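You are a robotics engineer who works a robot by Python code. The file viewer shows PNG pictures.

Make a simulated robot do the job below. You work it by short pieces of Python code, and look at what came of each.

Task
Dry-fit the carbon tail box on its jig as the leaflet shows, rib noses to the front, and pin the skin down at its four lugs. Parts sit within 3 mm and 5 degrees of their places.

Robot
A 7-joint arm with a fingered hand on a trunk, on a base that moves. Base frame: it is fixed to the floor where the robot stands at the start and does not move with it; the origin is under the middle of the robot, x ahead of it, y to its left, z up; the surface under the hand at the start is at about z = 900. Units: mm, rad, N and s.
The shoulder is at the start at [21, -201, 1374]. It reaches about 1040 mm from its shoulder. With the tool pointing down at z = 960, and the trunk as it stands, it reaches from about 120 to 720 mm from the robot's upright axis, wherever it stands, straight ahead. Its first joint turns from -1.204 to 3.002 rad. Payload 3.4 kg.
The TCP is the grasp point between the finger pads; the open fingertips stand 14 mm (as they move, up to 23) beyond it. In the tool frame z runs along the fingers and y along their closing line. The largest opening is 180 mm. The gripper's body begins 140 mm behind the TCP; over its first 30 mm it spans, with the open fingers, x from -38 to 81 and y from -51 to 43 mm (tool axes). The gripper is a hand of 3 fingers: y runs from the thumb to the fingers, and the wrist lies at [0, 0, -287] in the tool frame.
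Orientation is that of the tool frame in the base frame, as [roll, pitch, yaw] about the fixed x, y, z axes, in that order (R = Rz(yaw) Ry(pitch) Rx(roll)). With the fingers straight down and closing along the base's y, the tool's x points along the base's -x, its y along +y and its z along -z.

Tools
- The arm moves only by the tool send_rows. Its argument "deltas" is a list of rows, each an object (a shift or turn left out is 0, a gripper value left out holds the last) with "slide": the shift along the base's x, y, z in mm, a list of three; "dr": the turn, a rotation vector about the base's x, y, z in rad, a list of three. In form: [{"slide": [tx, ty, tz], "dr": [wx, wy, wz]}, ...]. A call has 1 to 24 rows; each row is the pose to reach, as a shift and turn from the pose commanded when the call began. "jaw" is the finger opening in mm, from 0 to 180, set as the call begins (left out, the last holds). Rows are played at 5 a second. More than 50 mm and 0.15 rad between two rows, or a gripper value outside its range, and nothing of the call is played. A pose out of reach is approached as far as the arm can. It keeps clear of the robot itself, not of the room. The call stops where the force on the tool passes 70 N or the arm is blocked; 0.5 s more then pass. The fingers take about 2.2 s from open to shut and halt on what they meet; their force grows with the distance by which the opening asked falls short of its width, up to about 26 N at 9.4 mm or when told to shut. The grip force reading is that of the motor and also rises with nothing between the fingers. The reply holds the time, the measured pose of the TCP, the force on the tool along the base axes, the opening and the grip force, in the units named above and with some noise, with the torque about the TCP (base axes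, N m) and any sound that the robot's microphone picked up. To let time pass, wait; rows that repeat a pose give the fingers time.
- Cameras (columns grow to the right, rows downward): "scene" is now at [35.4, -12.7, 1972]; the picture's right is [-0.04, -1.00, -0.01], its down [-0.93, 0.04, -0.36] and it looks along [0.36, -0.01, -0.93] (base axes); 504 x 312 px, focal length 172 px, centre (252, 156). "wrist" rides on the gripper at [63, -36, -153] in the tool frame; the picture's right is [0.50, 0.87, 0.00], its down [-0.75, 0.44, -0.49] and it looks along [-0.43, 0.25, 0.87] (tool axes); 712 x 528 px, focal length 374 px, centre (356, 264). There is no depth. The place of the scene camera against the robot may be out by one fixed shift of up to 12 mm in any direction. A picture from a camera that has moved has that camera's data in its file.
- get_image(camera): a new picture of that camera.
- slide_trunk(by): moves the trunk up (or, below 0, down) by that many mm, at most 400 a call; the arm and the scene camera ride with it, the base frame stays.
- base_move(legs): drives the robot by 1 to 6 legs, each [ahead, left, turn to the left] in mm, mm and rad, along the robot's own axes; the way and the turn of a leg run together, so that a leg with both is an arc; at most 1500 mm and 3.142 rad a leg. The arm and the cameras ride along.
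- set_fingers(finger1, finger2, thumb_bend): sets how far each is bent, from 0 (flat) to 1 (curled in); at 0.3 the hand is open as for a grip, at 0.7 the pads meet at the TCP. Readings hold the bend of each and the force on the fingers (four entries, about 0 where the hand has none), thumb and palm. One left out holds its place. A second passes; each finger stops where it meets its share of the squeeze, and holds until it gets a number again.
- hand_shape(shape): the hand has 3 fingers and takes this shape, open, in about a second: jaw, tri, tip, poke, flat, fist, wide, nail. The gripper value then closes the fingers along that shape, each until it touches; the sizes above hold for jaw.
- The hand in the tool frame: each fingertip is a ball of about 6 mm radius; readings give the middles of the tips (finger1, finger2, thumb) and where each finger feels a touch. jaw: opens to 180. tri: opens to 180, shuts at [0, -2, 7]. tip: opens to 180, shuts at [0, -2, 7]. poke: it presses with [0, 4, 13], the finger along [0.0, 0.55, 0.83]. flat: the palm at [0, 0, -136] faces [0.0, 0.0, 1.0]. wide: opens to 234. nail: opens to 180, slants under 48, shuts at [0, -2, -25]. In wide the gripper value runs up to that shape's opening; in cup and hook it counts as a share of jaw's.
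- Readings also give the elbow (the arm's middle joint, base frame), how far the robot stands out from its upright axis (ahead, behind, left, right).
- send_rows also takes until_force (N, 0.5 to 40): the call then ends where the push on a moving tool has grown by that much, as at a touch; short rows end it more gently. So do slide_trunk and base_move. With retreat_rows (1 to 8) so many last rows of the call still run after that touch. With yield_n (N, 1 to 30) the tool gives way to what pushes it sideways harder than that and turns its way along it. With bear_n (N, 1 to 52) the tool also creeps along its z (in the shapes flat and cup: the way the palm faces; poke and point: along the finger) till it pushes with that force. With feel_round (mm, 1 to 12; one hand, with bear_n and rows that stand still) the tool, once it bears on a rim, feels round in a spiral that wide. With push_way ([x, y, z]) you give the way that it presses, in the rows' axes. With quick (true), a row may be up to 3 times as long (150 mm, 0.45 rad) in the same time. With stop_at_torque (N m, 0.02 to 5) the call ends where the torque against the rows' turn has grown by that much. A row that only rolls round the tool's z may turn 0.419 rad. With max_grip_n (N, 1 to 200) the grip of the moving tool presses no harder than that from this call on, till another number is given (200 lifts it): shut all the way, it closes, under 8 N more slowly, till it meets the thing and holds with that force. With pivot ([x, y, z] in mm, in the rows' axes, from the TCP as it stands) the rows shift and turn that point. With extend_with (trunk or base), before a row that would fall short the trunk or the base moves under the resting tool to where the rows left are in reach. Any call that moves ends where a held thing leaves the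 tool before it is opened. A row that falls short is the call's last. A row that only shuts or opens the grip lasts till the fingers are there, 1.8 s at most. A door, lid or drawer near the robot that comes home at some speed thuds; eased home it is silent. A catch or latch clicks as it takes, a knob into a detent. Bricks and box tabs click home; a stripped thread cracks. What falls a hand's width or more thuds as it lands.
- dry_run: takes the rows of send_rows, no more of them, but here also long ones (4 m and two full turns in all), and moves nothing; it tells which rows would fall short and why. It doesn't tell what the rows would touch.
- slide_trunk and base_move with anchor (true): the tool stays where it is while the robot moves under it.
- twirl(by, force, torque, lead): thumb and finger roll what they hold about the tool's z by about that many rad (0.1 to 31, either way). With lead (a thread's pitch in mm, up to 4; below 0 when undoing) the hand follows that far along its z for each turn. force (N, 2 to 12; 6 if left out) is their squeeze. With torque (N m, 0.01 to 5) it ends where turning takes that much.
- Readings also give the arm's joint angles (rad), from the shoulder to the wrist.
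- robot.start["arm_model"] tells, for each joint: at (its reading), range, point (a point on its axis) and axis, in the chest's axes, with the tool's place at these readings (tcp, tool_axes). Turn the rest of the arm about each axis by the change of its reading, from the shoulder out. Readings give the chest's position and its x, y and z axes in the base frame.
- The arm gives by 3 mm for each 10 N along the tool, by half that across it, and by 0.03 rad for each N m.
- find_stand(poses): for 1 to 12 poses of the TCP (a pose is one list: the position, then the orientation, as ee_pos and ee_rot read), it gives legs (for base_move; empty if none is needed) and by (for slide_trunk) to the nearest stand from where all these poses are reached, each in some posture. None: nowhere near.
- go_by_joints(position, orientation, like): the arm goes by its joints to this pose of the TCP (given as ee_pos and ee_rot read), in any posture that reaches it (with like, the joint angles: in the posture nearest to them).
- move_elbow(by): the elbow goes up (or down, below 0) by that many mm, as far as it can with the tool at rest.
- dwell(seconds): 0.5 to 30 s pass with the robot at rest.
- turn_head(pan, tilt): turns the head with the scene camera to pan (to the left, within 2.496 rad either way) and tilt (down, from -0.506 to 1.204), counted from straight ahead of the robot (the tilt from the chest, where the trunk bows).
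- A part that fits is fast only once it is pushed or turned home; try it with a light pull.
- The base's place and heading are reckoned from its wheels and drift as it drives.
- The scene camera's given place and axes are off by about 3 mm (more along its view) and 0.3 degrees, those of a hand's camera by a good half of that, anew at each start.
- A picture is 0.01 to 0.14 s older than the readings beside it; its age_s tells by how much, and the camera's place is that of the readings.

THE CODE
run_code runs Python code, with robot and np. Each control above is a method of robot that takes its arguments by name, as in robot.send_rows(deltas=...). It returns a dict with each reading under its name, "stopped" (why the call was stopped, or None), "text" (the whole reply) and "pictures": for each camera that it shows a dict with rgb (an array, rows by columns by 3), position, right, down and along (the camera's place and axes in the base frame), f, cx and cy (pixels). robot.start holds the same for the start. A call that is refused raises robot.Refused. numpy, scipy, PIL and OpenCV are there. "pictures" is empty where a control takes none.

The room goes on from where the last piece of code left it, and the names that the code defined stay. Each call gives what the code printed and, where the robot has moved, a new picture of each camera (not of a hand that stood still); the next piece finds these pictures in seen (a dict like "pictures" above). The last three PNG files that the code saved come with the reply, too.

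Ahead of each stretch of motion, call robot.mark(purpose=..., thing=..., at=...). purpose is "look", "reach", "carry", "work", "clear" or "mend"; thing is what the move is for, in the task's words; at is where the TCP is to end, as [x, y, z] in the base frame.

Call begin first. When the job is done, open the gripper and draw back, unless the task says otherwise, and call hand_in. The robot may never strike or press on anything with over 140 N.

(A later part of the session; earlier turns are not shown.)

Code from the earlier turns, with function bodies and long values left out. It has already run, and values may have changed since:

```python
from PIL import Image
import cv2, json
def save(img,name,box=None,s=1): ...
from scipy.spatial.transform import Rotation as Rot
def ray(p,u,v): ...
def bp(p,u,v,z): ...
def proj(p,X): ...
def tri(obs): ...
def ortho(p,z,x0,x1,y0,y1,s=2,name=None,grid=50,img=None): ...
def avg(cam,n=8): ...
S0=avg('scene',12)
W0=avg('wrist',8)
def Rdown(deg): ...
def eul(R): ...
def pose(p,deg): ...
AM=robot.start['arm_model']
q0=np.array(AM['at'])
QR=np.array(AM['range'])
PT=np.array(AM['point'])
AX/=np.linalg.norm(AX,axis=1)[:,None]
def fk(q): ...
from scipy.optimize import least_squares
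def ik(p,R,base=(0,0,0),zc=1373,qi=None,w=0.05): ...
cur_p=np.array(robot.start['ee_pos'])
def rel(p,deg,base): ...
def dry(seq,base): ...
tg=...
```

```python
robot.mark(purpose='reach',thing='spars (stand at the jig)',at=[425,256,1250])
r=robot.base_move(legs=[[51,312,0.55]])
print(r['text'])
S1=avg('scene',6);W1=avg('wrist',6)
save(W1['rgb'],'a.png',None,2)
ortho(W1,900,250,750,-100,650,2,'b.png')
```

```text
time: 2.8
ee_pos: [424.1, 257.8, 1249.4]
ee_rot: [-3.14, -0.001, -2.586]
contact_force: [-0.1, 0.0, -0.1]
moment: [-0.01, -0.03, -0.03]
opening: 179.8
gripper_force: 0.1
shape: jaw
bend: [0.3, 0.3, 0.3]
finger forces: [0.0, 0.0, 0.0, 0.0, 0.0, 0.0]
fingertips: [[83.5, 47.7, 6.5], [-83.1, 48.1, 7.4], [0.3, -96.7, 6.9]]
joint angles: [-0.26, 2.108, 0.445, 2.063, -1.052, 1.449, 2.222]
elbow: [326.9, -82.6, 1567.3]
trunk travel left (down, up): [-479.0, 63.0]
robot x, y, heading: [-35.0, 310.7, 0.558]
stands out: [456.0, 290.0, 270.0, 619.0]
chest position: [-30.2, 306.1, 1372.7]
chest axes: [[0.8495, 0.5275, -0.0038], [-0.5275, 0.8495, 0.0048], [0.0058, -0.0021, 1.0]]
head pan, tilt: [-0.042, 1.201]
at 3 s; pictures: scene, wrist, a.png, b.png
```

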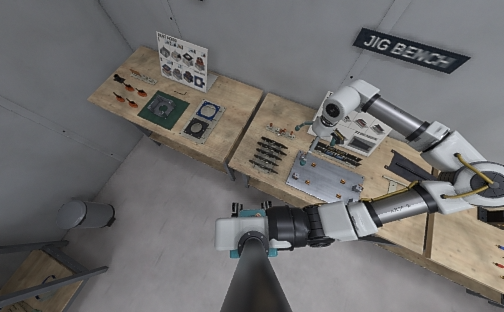

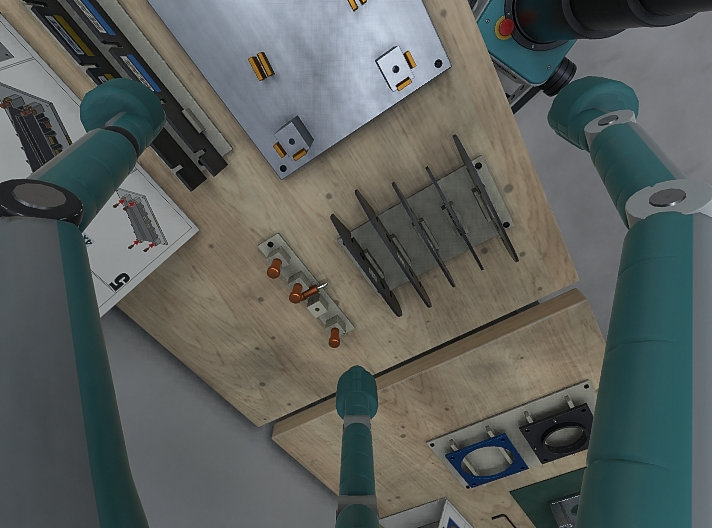

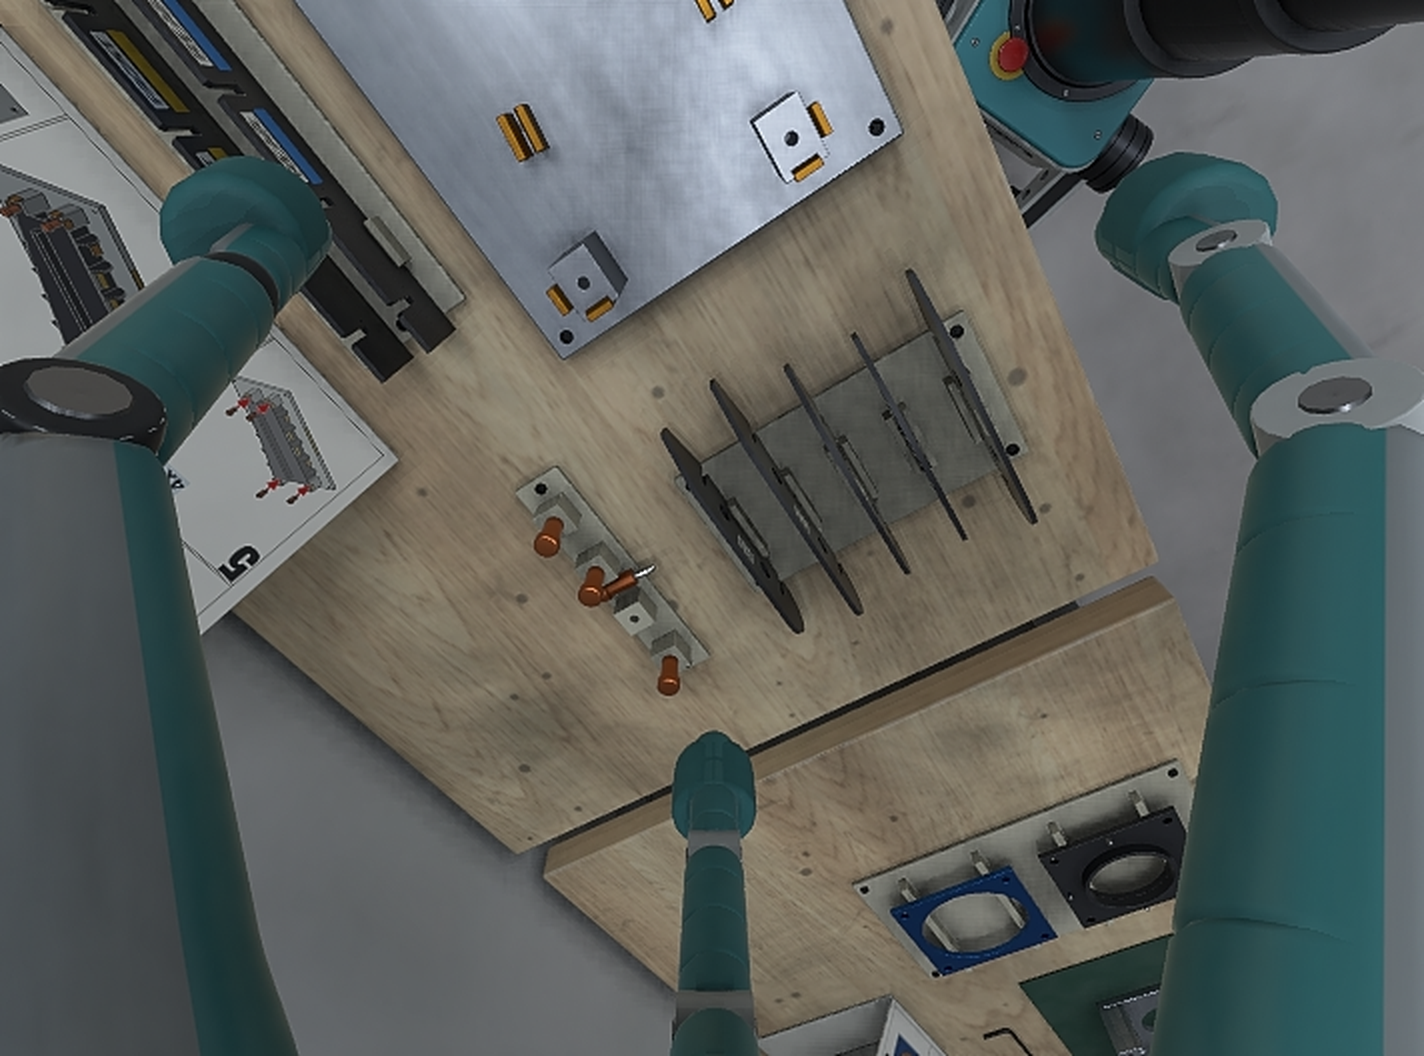

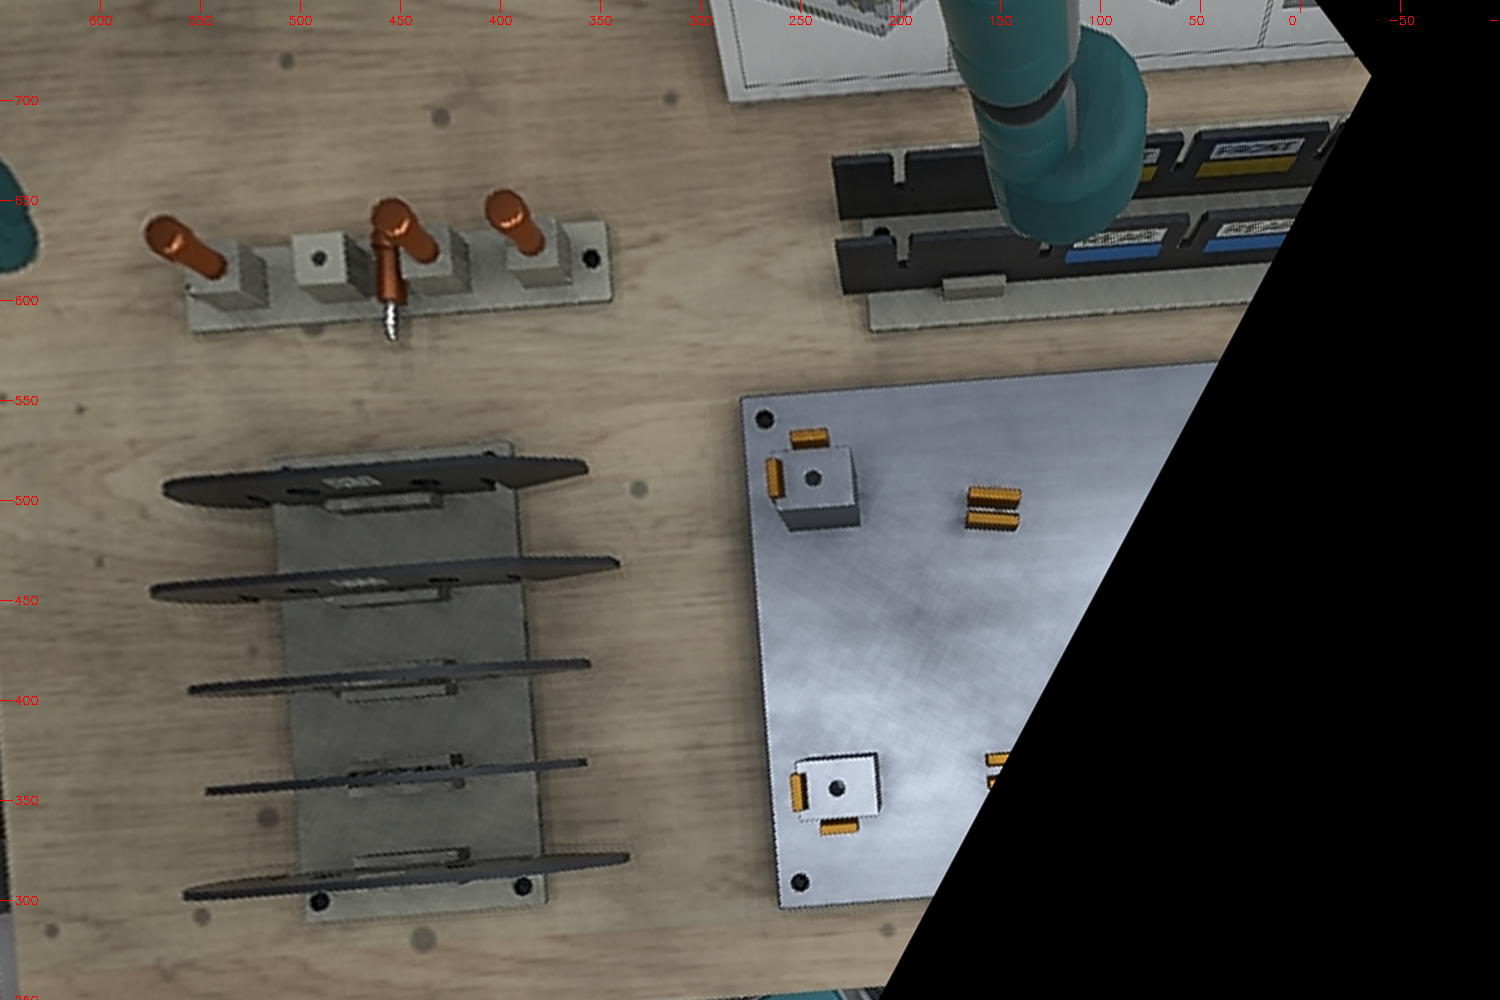

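```python
BL=np.array([700,285,900.]);BR=np.array([727,-135,900.])
e1=(BR-BL)/np.linalg.norm(BR-BL)
def top(B,u,v):
    d=ray(S0,u,v);t=((B-S0['position'])@e1)/(d@e1);return S0['position']+t*d
print(top(BL,198,81),top(BR,267,75))
best=[]
for t in np.linspace(800,1400,601):
    X=S0['position']+t*ray(S0,198,81); Y=S0['position']+t*ray(S0,267,75)
    best.append((abs(np.linalg.norm(X-Y)-420),X,Y))
b=min(best,key=lambda a:a[0]);print(b)
# camera in the tool frame
def tool(r): return np.array(r['ee_pos']),Rot.from_euler('xyz',r['ee_rot']).as_matrix()
p,R=tool(r)
CP=R.T@(W1['position']-p);CR=R.T@np.column_stack([W1['right'],W1['down'],W1['along']]);print(CP,CR)
def camat(p,R):
    M=R@CR
    return dict(position=np.array(p)+R@CP,right=M[:,0],down=M[:,1],along=M[:,2],f=W1['f'],cx=356.,cy=264.)
TL=b[1];TR=b[2]
TL=np.array([815,292,1170.]);TR=TL+(BR-BL)
for pp,yaw,pit in [((590,30,1190),211,35),((580,30,1170),200,30),((570,20,1170),190,25),((560,0,1190),195,25),((600,0,1170),205,35)]:
    R_=Rot.from_euler('y',-pit,degrees=True).as_matrix()@Rdown(yaw)
    print(pp,yaw,pit,proj(camat(pp,R_),[BL,BR,TR,TL,(TL+TR)/2]).round().tolist())
```

```text
[ 878.63304221  296.48355271 1134.80082368] [ 828.3653209  -128.48365794 1210.96671744]
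(np.float64(0.1029503935984053), array([ 840.98498964,  282.67935143, 1172.17948062]), array([ 877.0437709 , -135.59136979, 1164.24850719]))
[  61.59789274  -36.8403217  -153.4799997 ] [[ 0.50094328 -0.75429929 -0.42446765]
 [ 0.86549802  0.43482615  0.24877188]
 [-0.0030775  -0.4919477   0.87058086]]
(590, 30, 1190) 211 35 [[492.0, 265.0], [322.0, -65.0], [34.0, 94.0], [336.0, 420.0], [218.0, 293.0]]
(580, 30, 1170) 200 30 [[493.0, 260.0], [255.0, -16.0], [6.0, 193.0], [367.0, 451.0], [221.0, 347.0]]
(570, 20, 1170) 190 25 [[501.0, 257.0], [228.0, 46.0], [33.0, 278.0], [413.0, 470.0], [252.0, 389.0]]
(560, 0, 1190) 195 25 [[490.0, 268.0], [253.0, 49.0], [55.0, 256.0], [396.0, 462.0], [253.0, 376.0]]
(600, 0, 1170) 205 35 [[520.0, 276.0], [318.0, -29.0], [56.0, 170.0], [375.0, 451.0], [248.0, 340.0]]
at 3 s; pictures: none, as the robot has not moved
```

```python
from scipy.spatial.transform import Slerp
state={'p':None,'R':None,'last':r}
# commanded pose is tracked here
state['p'],state['R']=tool(r)
def path_rows(wps,v=42,w=0.13,ease=True,p0=None,R0=None):
    """wps: list of (p,R). smooth path through them; returns list of absolute (p,R)"""
    p0=state['p'] if p0 is None else p0; R0=state['R'] if R0 is None else R0
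    P=[np.array(p0,float)]+[np.array(a,float) for a,b in wps];Rs=[R0]+[b for a,b in wps]
    seg=[max(np.linalg.norm(P[i+1]-P[i])/v,Rot.from_matrix(Rs[i+1]@Rs[i].T).magnitude()/w,1e-3) for i in range(len(wps))]
    T=np.r_[0,np.cumsum(seg)];P=np.array(P)
    sl=Slerp(T,Rot.from_matrix(np.array(Rs)))
    n=int(np.ceil(T[-1]))
    if ease and T[-1]>1.5:
        st=np.r_[0.55,np.ones(max(int(np.ceil(T[-1]-1.3)),0)),0.55,0.25]
    else: st=np.ones(n)
    ts=np.cumsum(st)/st.sum()*T[-1];ts[-1]=T[-1]
    return [(np.array([np.interp(t,T,P[:,k]) for k in range(3)]),sl(min(t,T[-1])).as_matrix()) for t in ts]
def to_rows(ab):
    return [{'slide':[float(x) for x in a-state['p']],'dr':[float(x) for x in Rot.from_matrix(b@state['R'].T).as_rotvec()]} for a,b in ab]
def brief(r):
    p,R=tool(r)
    print('t',r['time'],'p',p.round(1),'yaw',round(np.degrees(np.arctan2(R[1,0],R[0,0]))%360,2),'z',R[:,2].round(3),'F',r['contact_force'],'M',r['moment'],'open',r['opening'],'gf',r['gripper_force'],'stop',r['stopped'])
    print('   q',r['joint angles'],'tips',r['fingertips'],'ff',r['finger forces'],'base',r['robot x, y, heading'])
    extra=[l for l in r['text'].split('\n') if l.split(':')[0] not in ('time','ee_pos','ee_rot','contact_force','moment','opening','gripper_force','shape','bend','finger forces','fingertips','joint angles','elbow','trunk travel left (down, up)','robot x, y, heading','stands out','chest position','chest axes','head pan, tilt')]
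    if extra: print('   ',extra)
def play(ab,jaw=None,quiet=False,**kw):
    for i in range(0,len(ab),24):
        ch=ab[i:i+24];rows=to_rows(ch)
        if jaw is not None: rows[0]['jaw']=float(jaw)
        r=robot.send_rows(deltas=rows,**kw)
        state['last']=r
        if r['stopped'] or 'short' in r['text']:
            state['p'],state['R']=tool(r);brief(r);return r
        state['p'],state['R']=ch[-1]
    if not quiet: brief(r)
    return r
def go(wps,jaw=None,v=42,w=0.13,hold=0,**kw):
    ab=path_rows(wps,v,w);ab+= [ab[-1]]*hold
    return play(ab,jaw,**kw)
def test(wps):
    ab=path_rows(wps,v=80,w=0.3,ease=False)
    print(robot.dry_run(deltas=to_rows(ab[:24]))['text'].split('\n')[0])
Rl=Rot.from_euler('y',-34,degrees=True).as_matrix()@Rdown(190)
TL=np.array([841,283,1172.]);TR=np.array([877,-136,1164.])
print(proj(camat((570,0,1180),Rl),[BL,BR,TR,TL,(TL+TR)/2]).round().tolist())
test([((570,0,1180),Rl),((620,65,1040),Rdown(266)),((610,65,940),Rdown(266))])
```

```text
[[540.0, 237.0], [274.0, 14.0], [97.0, 248.0], [414.0, 431.0], [274.0, 350.0]]
every row is in reach
at 3 s; pictures: scene, wrist
```

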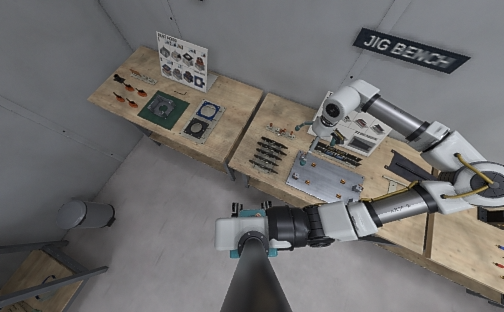

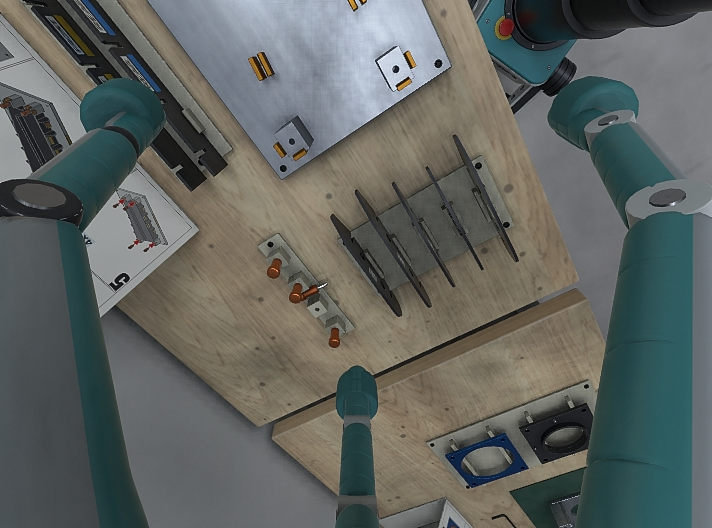

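```python
robot.mark(purpose='look',thing='leaflet',at=[590,0,1160])
r=go([((590,0,1160),Rl)])
W2=avg('wrist',10)
def rect(p,O,ex,ey,w,h,s,name=None):
    xs=np.arange(0,w,1/s);ys=np.arange(0,h,1/s)
    X,Y=np.meshgrid(xs,ys)
    uv=proj(p,np.array(O)+X[...,None]*np.array(ex)+Y[...,None]*np.array(ey)).astype(np.float32)
    o=cv2.remap(p['rgb'],uv[...,0]-0.5,uv[...,1]-0.5,cv2.INTER_CUBIC)
    if name: Image.fromarray(o).save(name)
    return o
ey=(BL+BR-TL-TR)/2;ey/=np.linalg.norm(ey)
rect(W2,TL-e1*15-ey*15,e1,ey,450,340,3.4,'a.png');
```

```text
t 6.2 p [5.8950e+02 8.0000e-01 1.1607e+03] yaw 191.89 z [ 0.557  0.002 -0.831] F [0.0, -0.5, -0.1] M [-0.03, 0.01, -0.01] open 179.8 gf 0.0 stop None
   q [-0.513, 0.976, 1.126, 2.135, -2.117, 1.731, 1.836] tips [[83.5, 47.7, 6.5], [-83.1, 48.1, 7.4], [0.3, -96.7, 6.9]] ff [0.0, 0.1, 0.0, 0.0, 0.0, 0.0] base [-34.7, 310.2, 0.558]
    ["joints allow a turn about the tool's z of: [1.396, -4.887]"]
at 6 s; pictures: scene, wrist, a.png
```

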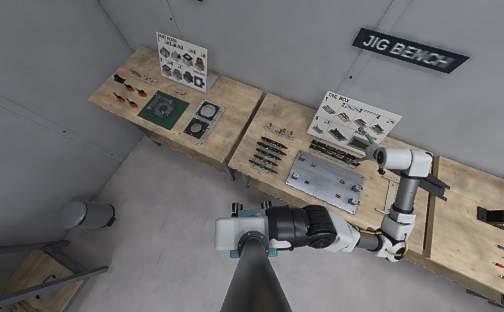

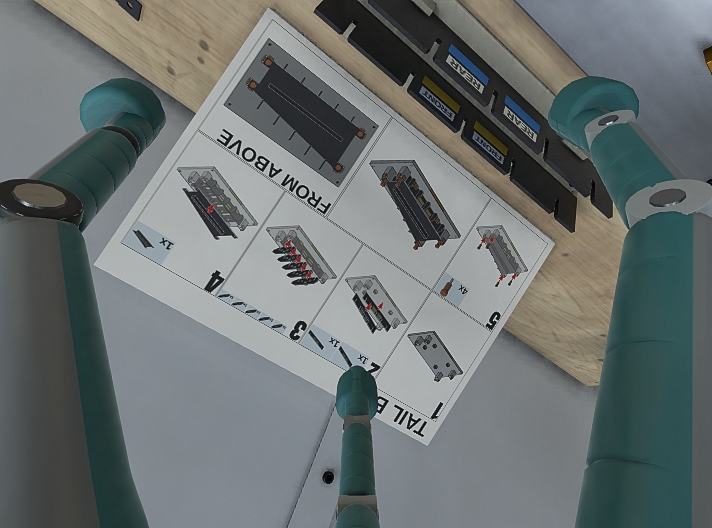

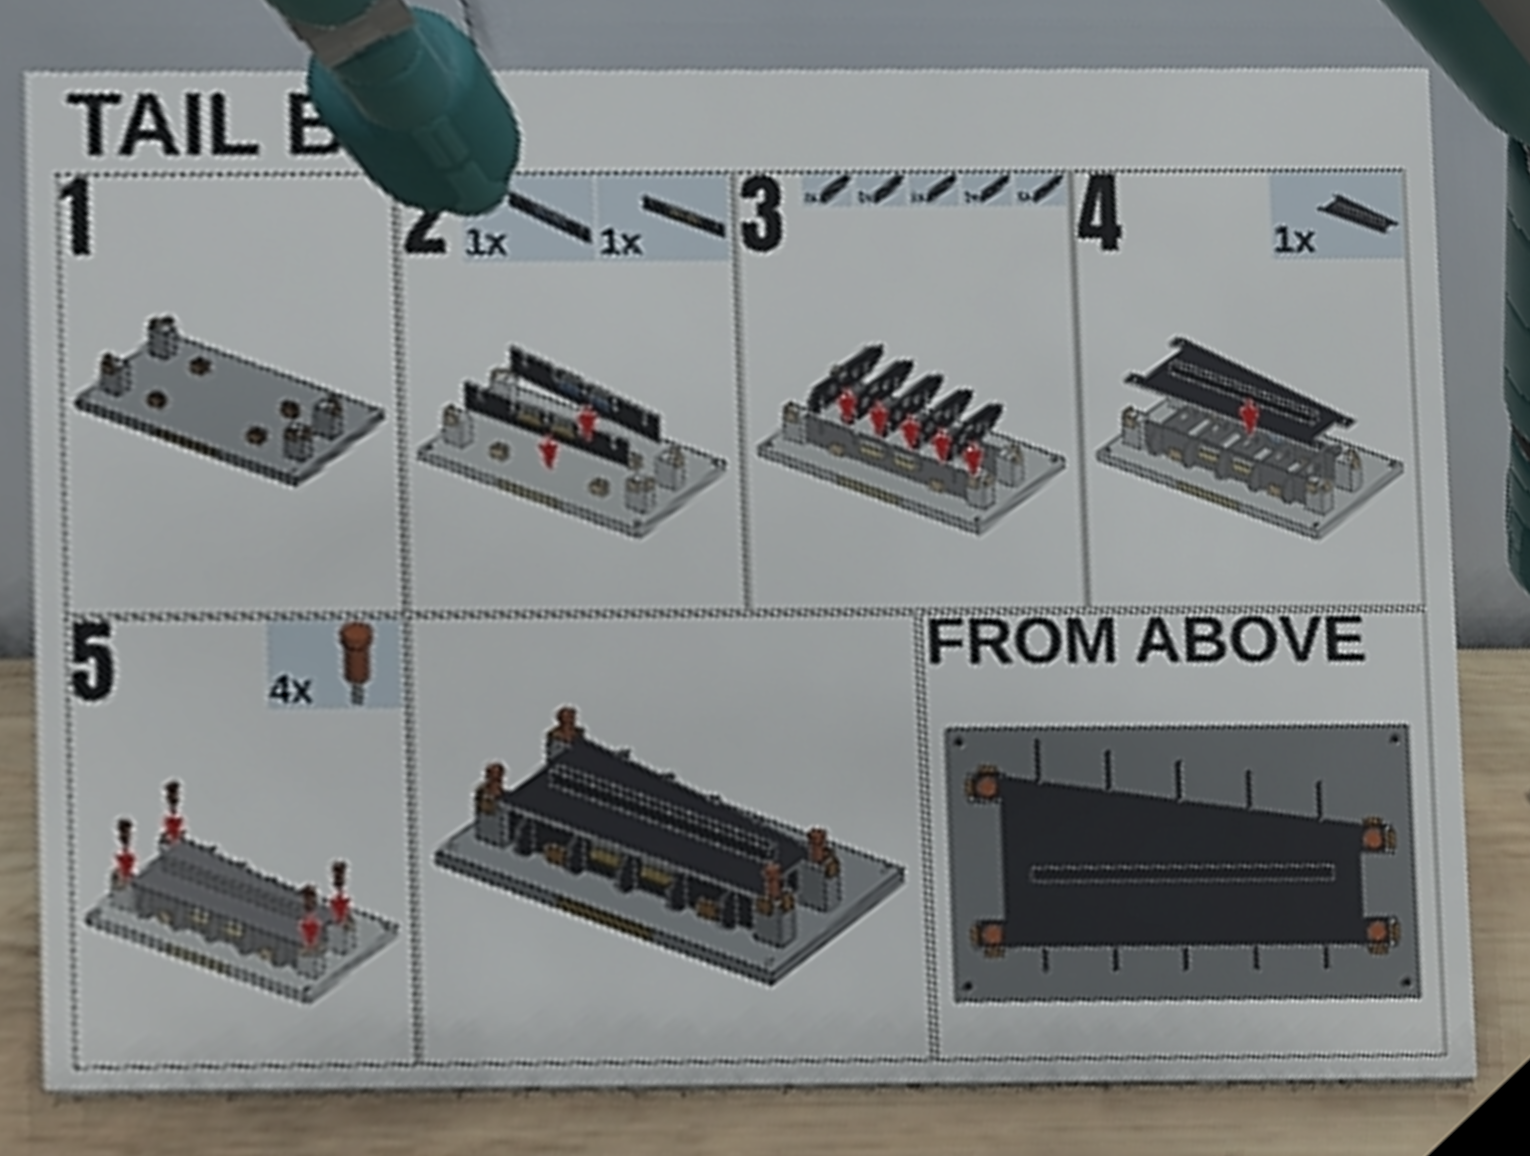

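```python
rect(W2,TL+e1*95+ey*25,e1,ey,215,150,7,'a.png')
save(W2['rgb'],'b.png',(300,0,630,240),4.5)
save(W0['rgb'],'c.png',(350,130,630,430),4.5)
```

```text
at 6 s; pictures: a.png, b.png, c.png
```

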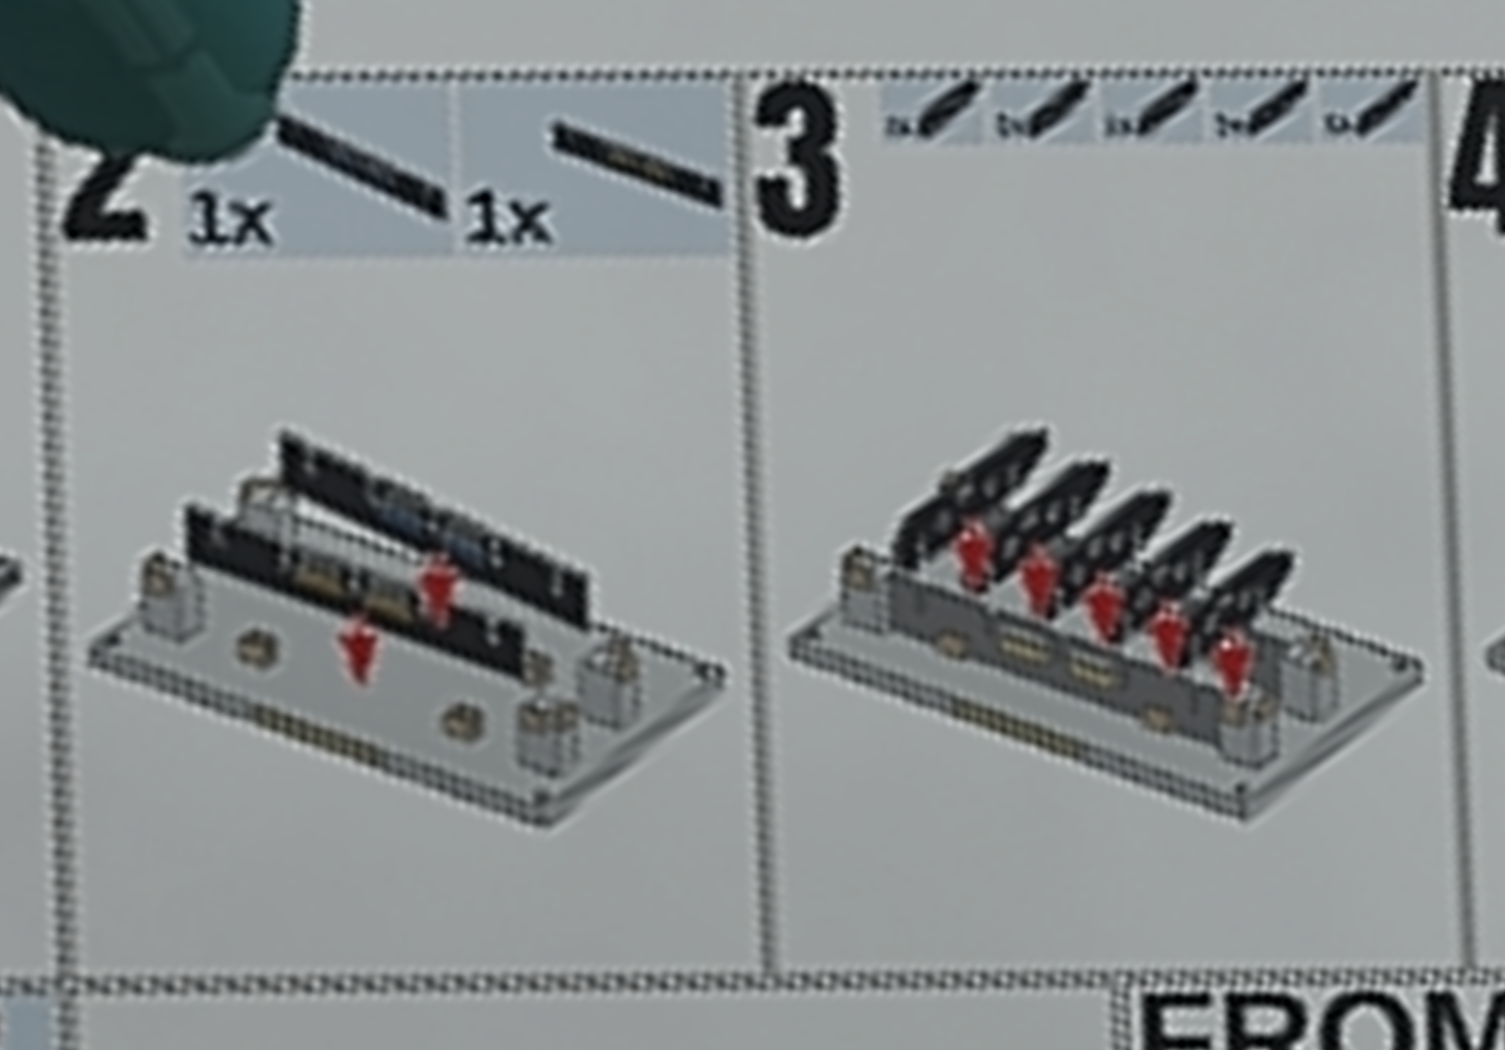

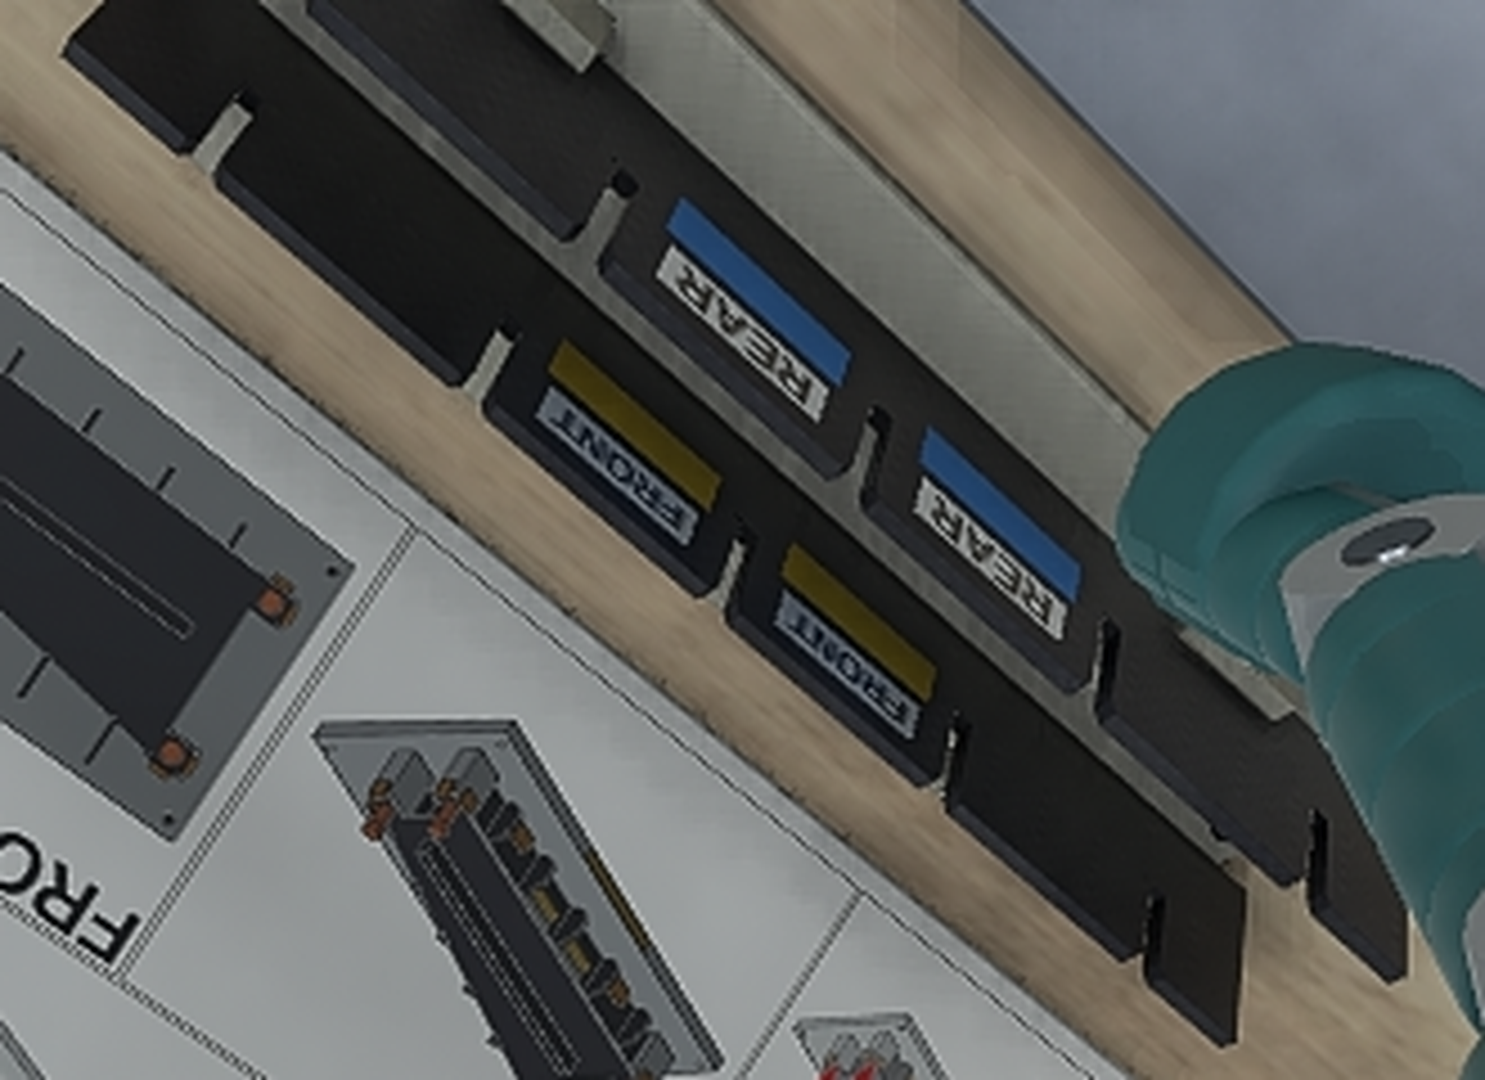

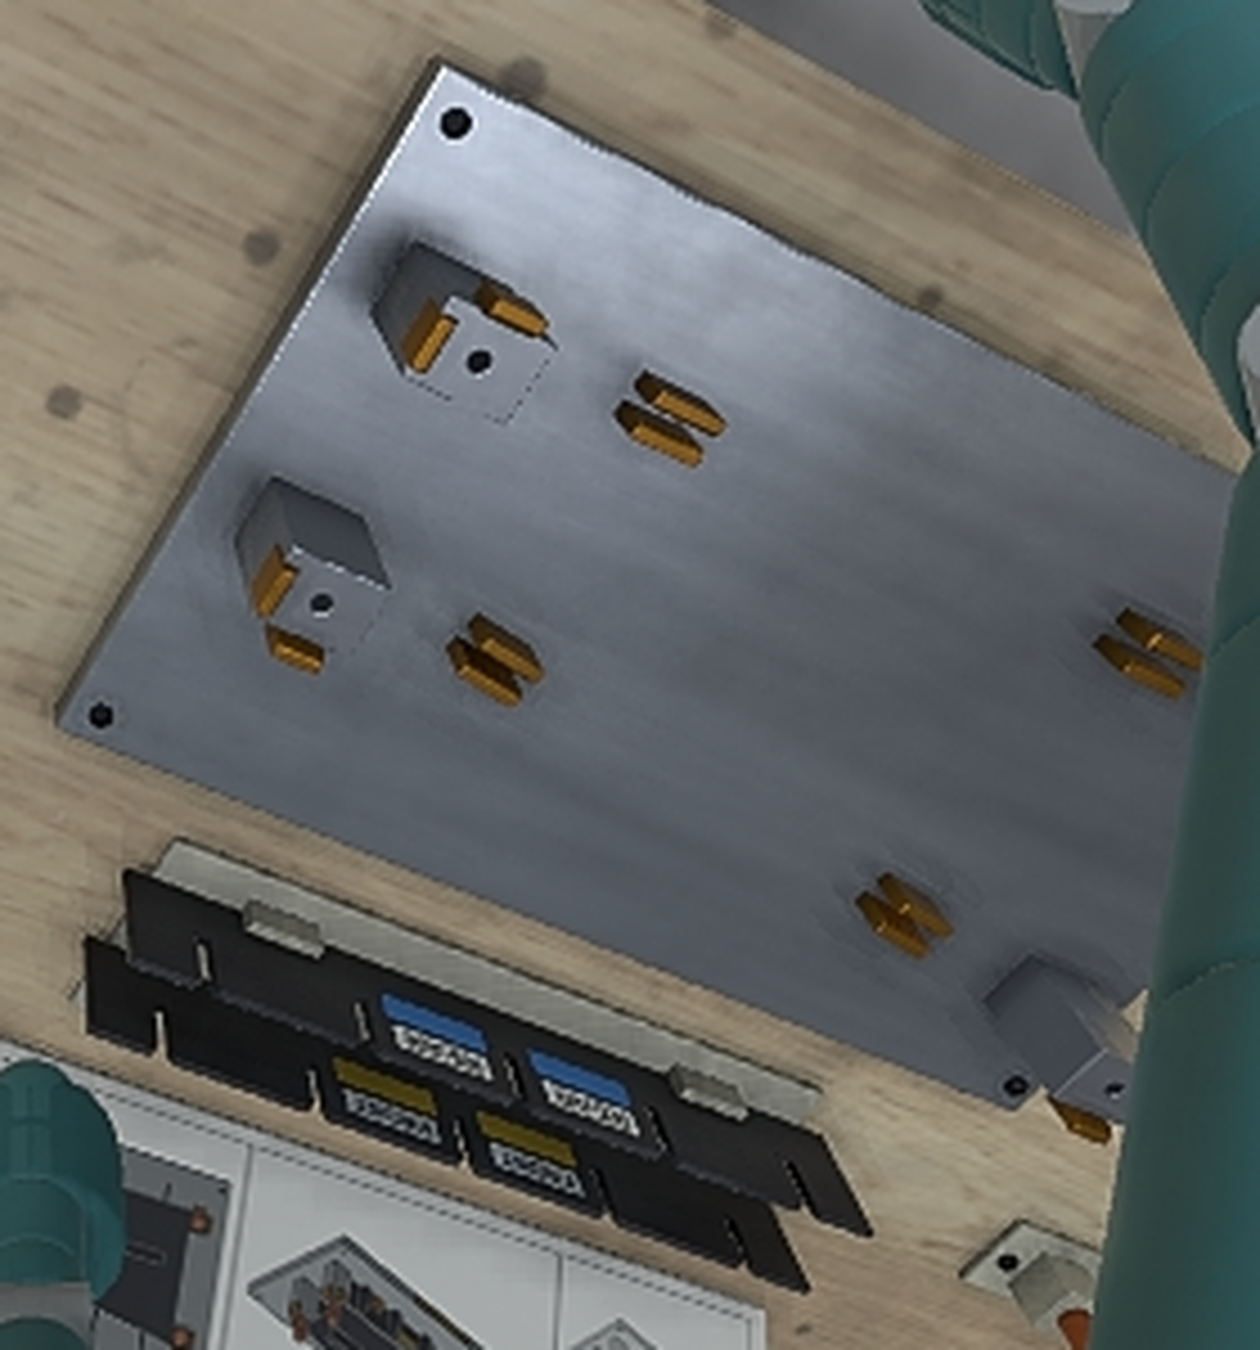

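```python
def o0(x,y): return (W0,350+x/4.5,130+y/4.5)
def o1(x,y): return (W1,x/2,y/2)
def o2(x,y): return (W2,300+x/4.5,y/4.5)
for n,ob in {'screwFL':[o0(1015,1085),o1(567,337)],'postFL':[o0(1116,1088),o1(584,283)],'pinscrew':[o0(1007,1263),o1(541,489)],
 'rearTL':[o0(871,1235),o1(429,352),o2(1398,980)],'frontTL':[o0(808,1290),o1(383,382),o2(1228,1043)],'frontTR':[o0(88,1032),o2(68,48)],
 'rearmid':[o0(520,1112),o2(852,492)],'frontmid':[o0(468,1170),o2(718,610)]}.items():
    X,e=tri(ob);print(n,X.round(1),e)
save(W1['rgb'],'a.png',(200,0,470,200),5.5)
```

```text
screwFL [535.2 265.9 914.4] [array([-0.3,  0.3]), array([ 0.5, -0.2])]
postFL [494.4 237.4 964.9] [array([-0.5,  0.4]), array([ 0.8, -0.3])]
pinscrew [617.4 352.5 906.3] [array([-0.1,  0.2]), array([ 0.3, -0.1])]
rearTL [600.8 228.2 955.7] [array([0.2, 0.5]), array([ 1.1, -0.5]), array([-1.4,  0. ])]
frontTL [637.7 229.8 955.2] [array([0. , 0.6]), array([ 1.4, -0.6]), array([-1.2,  0.1])]
frontTR [662.  -89.  952.3] [array([ 0.2, -0.3]), array([-0.6,  0.6])]
rearmid [614.1  68.2 955.1] [array([ 0.5, -0.5]), array([-1.5,  0.7])]
frontmid [651.4  72.9 951.7] [array([ 0.2, -0.2]), array([-0.5,  0.3])]
at 6 s; pictures: a.png
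```

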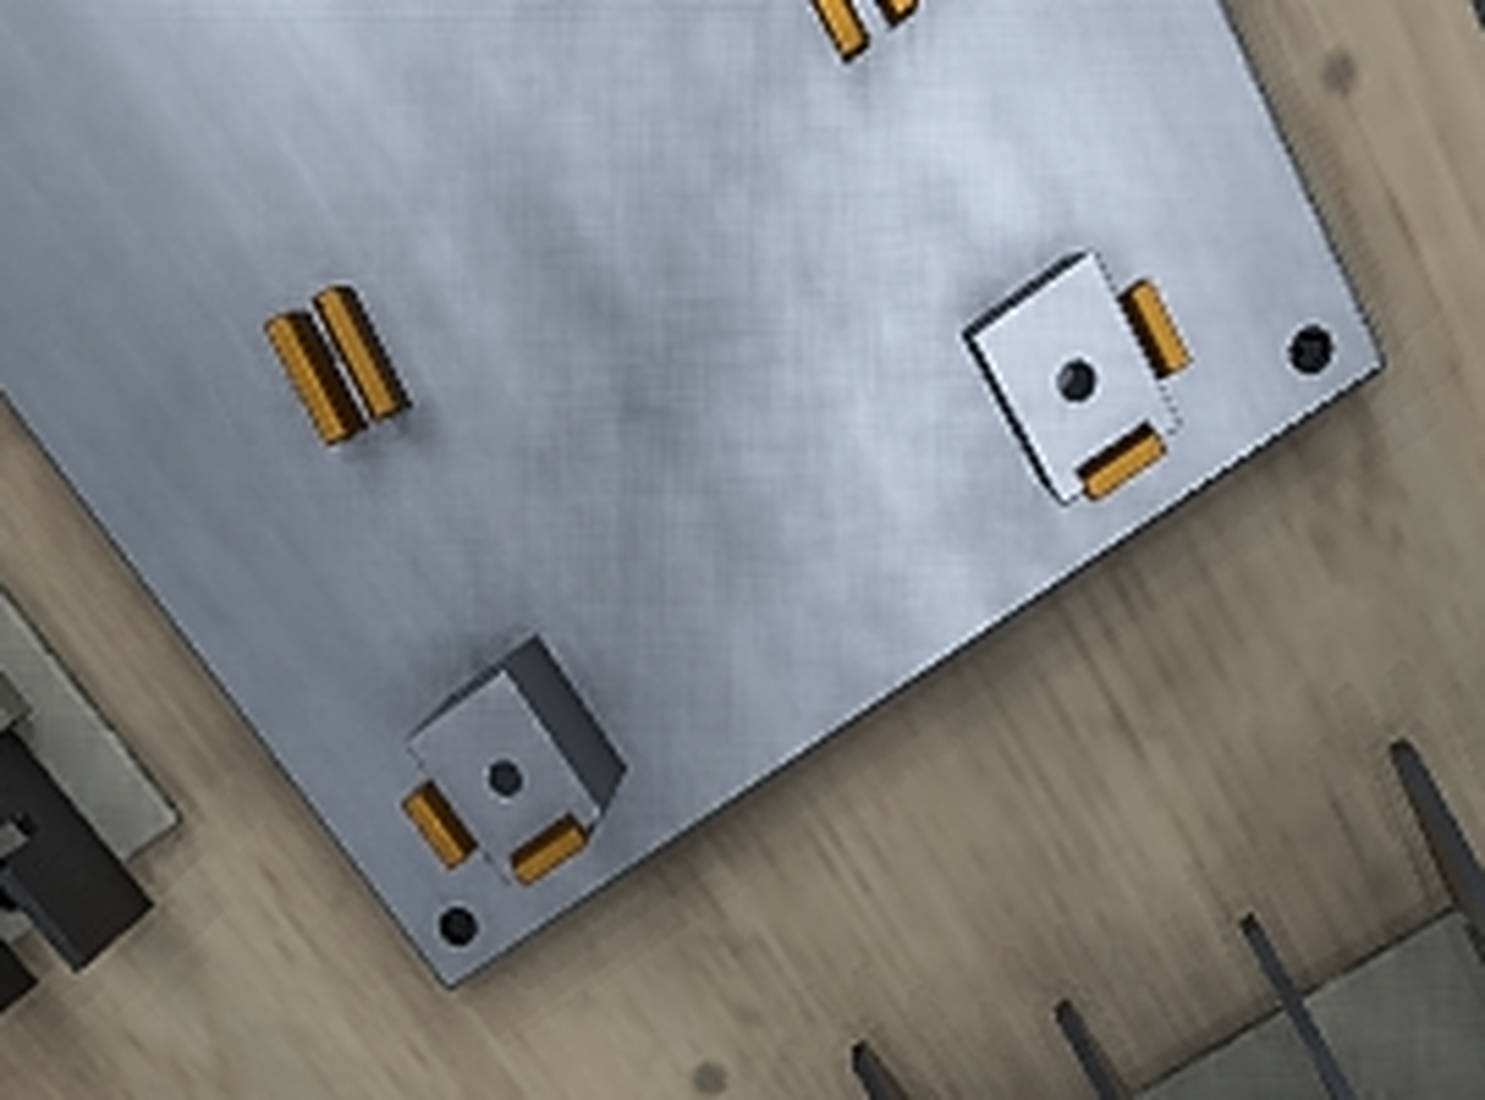

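```python
robot.mark(purpose='reach',thing='rear spar',at=[614,68,1010])
r=go([((610,55,1075),Rdown(262)),((614,68,1010),Rdown(274.3))],jaw=26,w=0.14)
W3=avg('wrist',8)
save(W3['rgb'],'a.png',None,2)
ortho(W3,955,330,720,-180,300,3,'b.png');
```

```text
Traceback (most recent call last):
  File "code13", line 3, in <module>
    r=go([((610,55,1075),Rdown(262)),((614,68,1010),Rdown(274.3))],jaw=26,w=0.14)
  File "code9", line 40, in go
    return play(ab,jaw,**kw)
  File "code9", line 31, in play
    r=robot.send_rows(deltas=rows,**kw)
Refused: a row must be an object with the names that the interface gives
at 6 s; pictures: none, as the robot has not moved
```

```python
def play(ab,jaw=None,quiet=False,**kw):
    for i in range(0,len(ab),24):
        ch=ab[i:i+24];rows=to_rows(ch)
        if jaw is not None: kw['jaw']=float(jaw)
        r=robot.send_rows(deltas=rows,**kw)
        state['last']=r
        if r['stopped'] or 'short' in r['text']:
            state['p'],state['R']=tool(r);brief(r);return r
        state['p'],state['R']=ch[-1]
    if not quiet: brief(r)
    return r
r=go([((610,55,1075),Rdown(262)),((614,68,1010),Rdown(274.3))],jaw=26,w=0.14)
W3=avg('wrist',8)
save(W3['rgb'],'a.png',None,2)
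ortho(W3,955,330,720,-180,300,3,'b.png');
```

```text
t 10.1 p [ 611.8   70.2 1011.7] yaw 273.94 z [-0.006 -0.    -1.   ] F [1.0, -0.7, 0.4] M [0.01, 0.01, 0.01] open 25.9 gf 0.1 stop None
   q [-0.728, 1.686, 0.459, 1.548, -1.482, 1.304, 0.517] tips [[15.5, 8.6, 7.6], [-17.1, 10.3, 7.1], [0.5, -19.2, 6.9]] ff [0.0, 0.0, 0.1, 0.0, 0.0, 0.1] base [-34.7, 310.2, 0.558]
    ["joints allow a turn about the tool's z of: [2.443, -3.491]"]
at 10 s; pictures: scene, wrist, a.png, b.png
```

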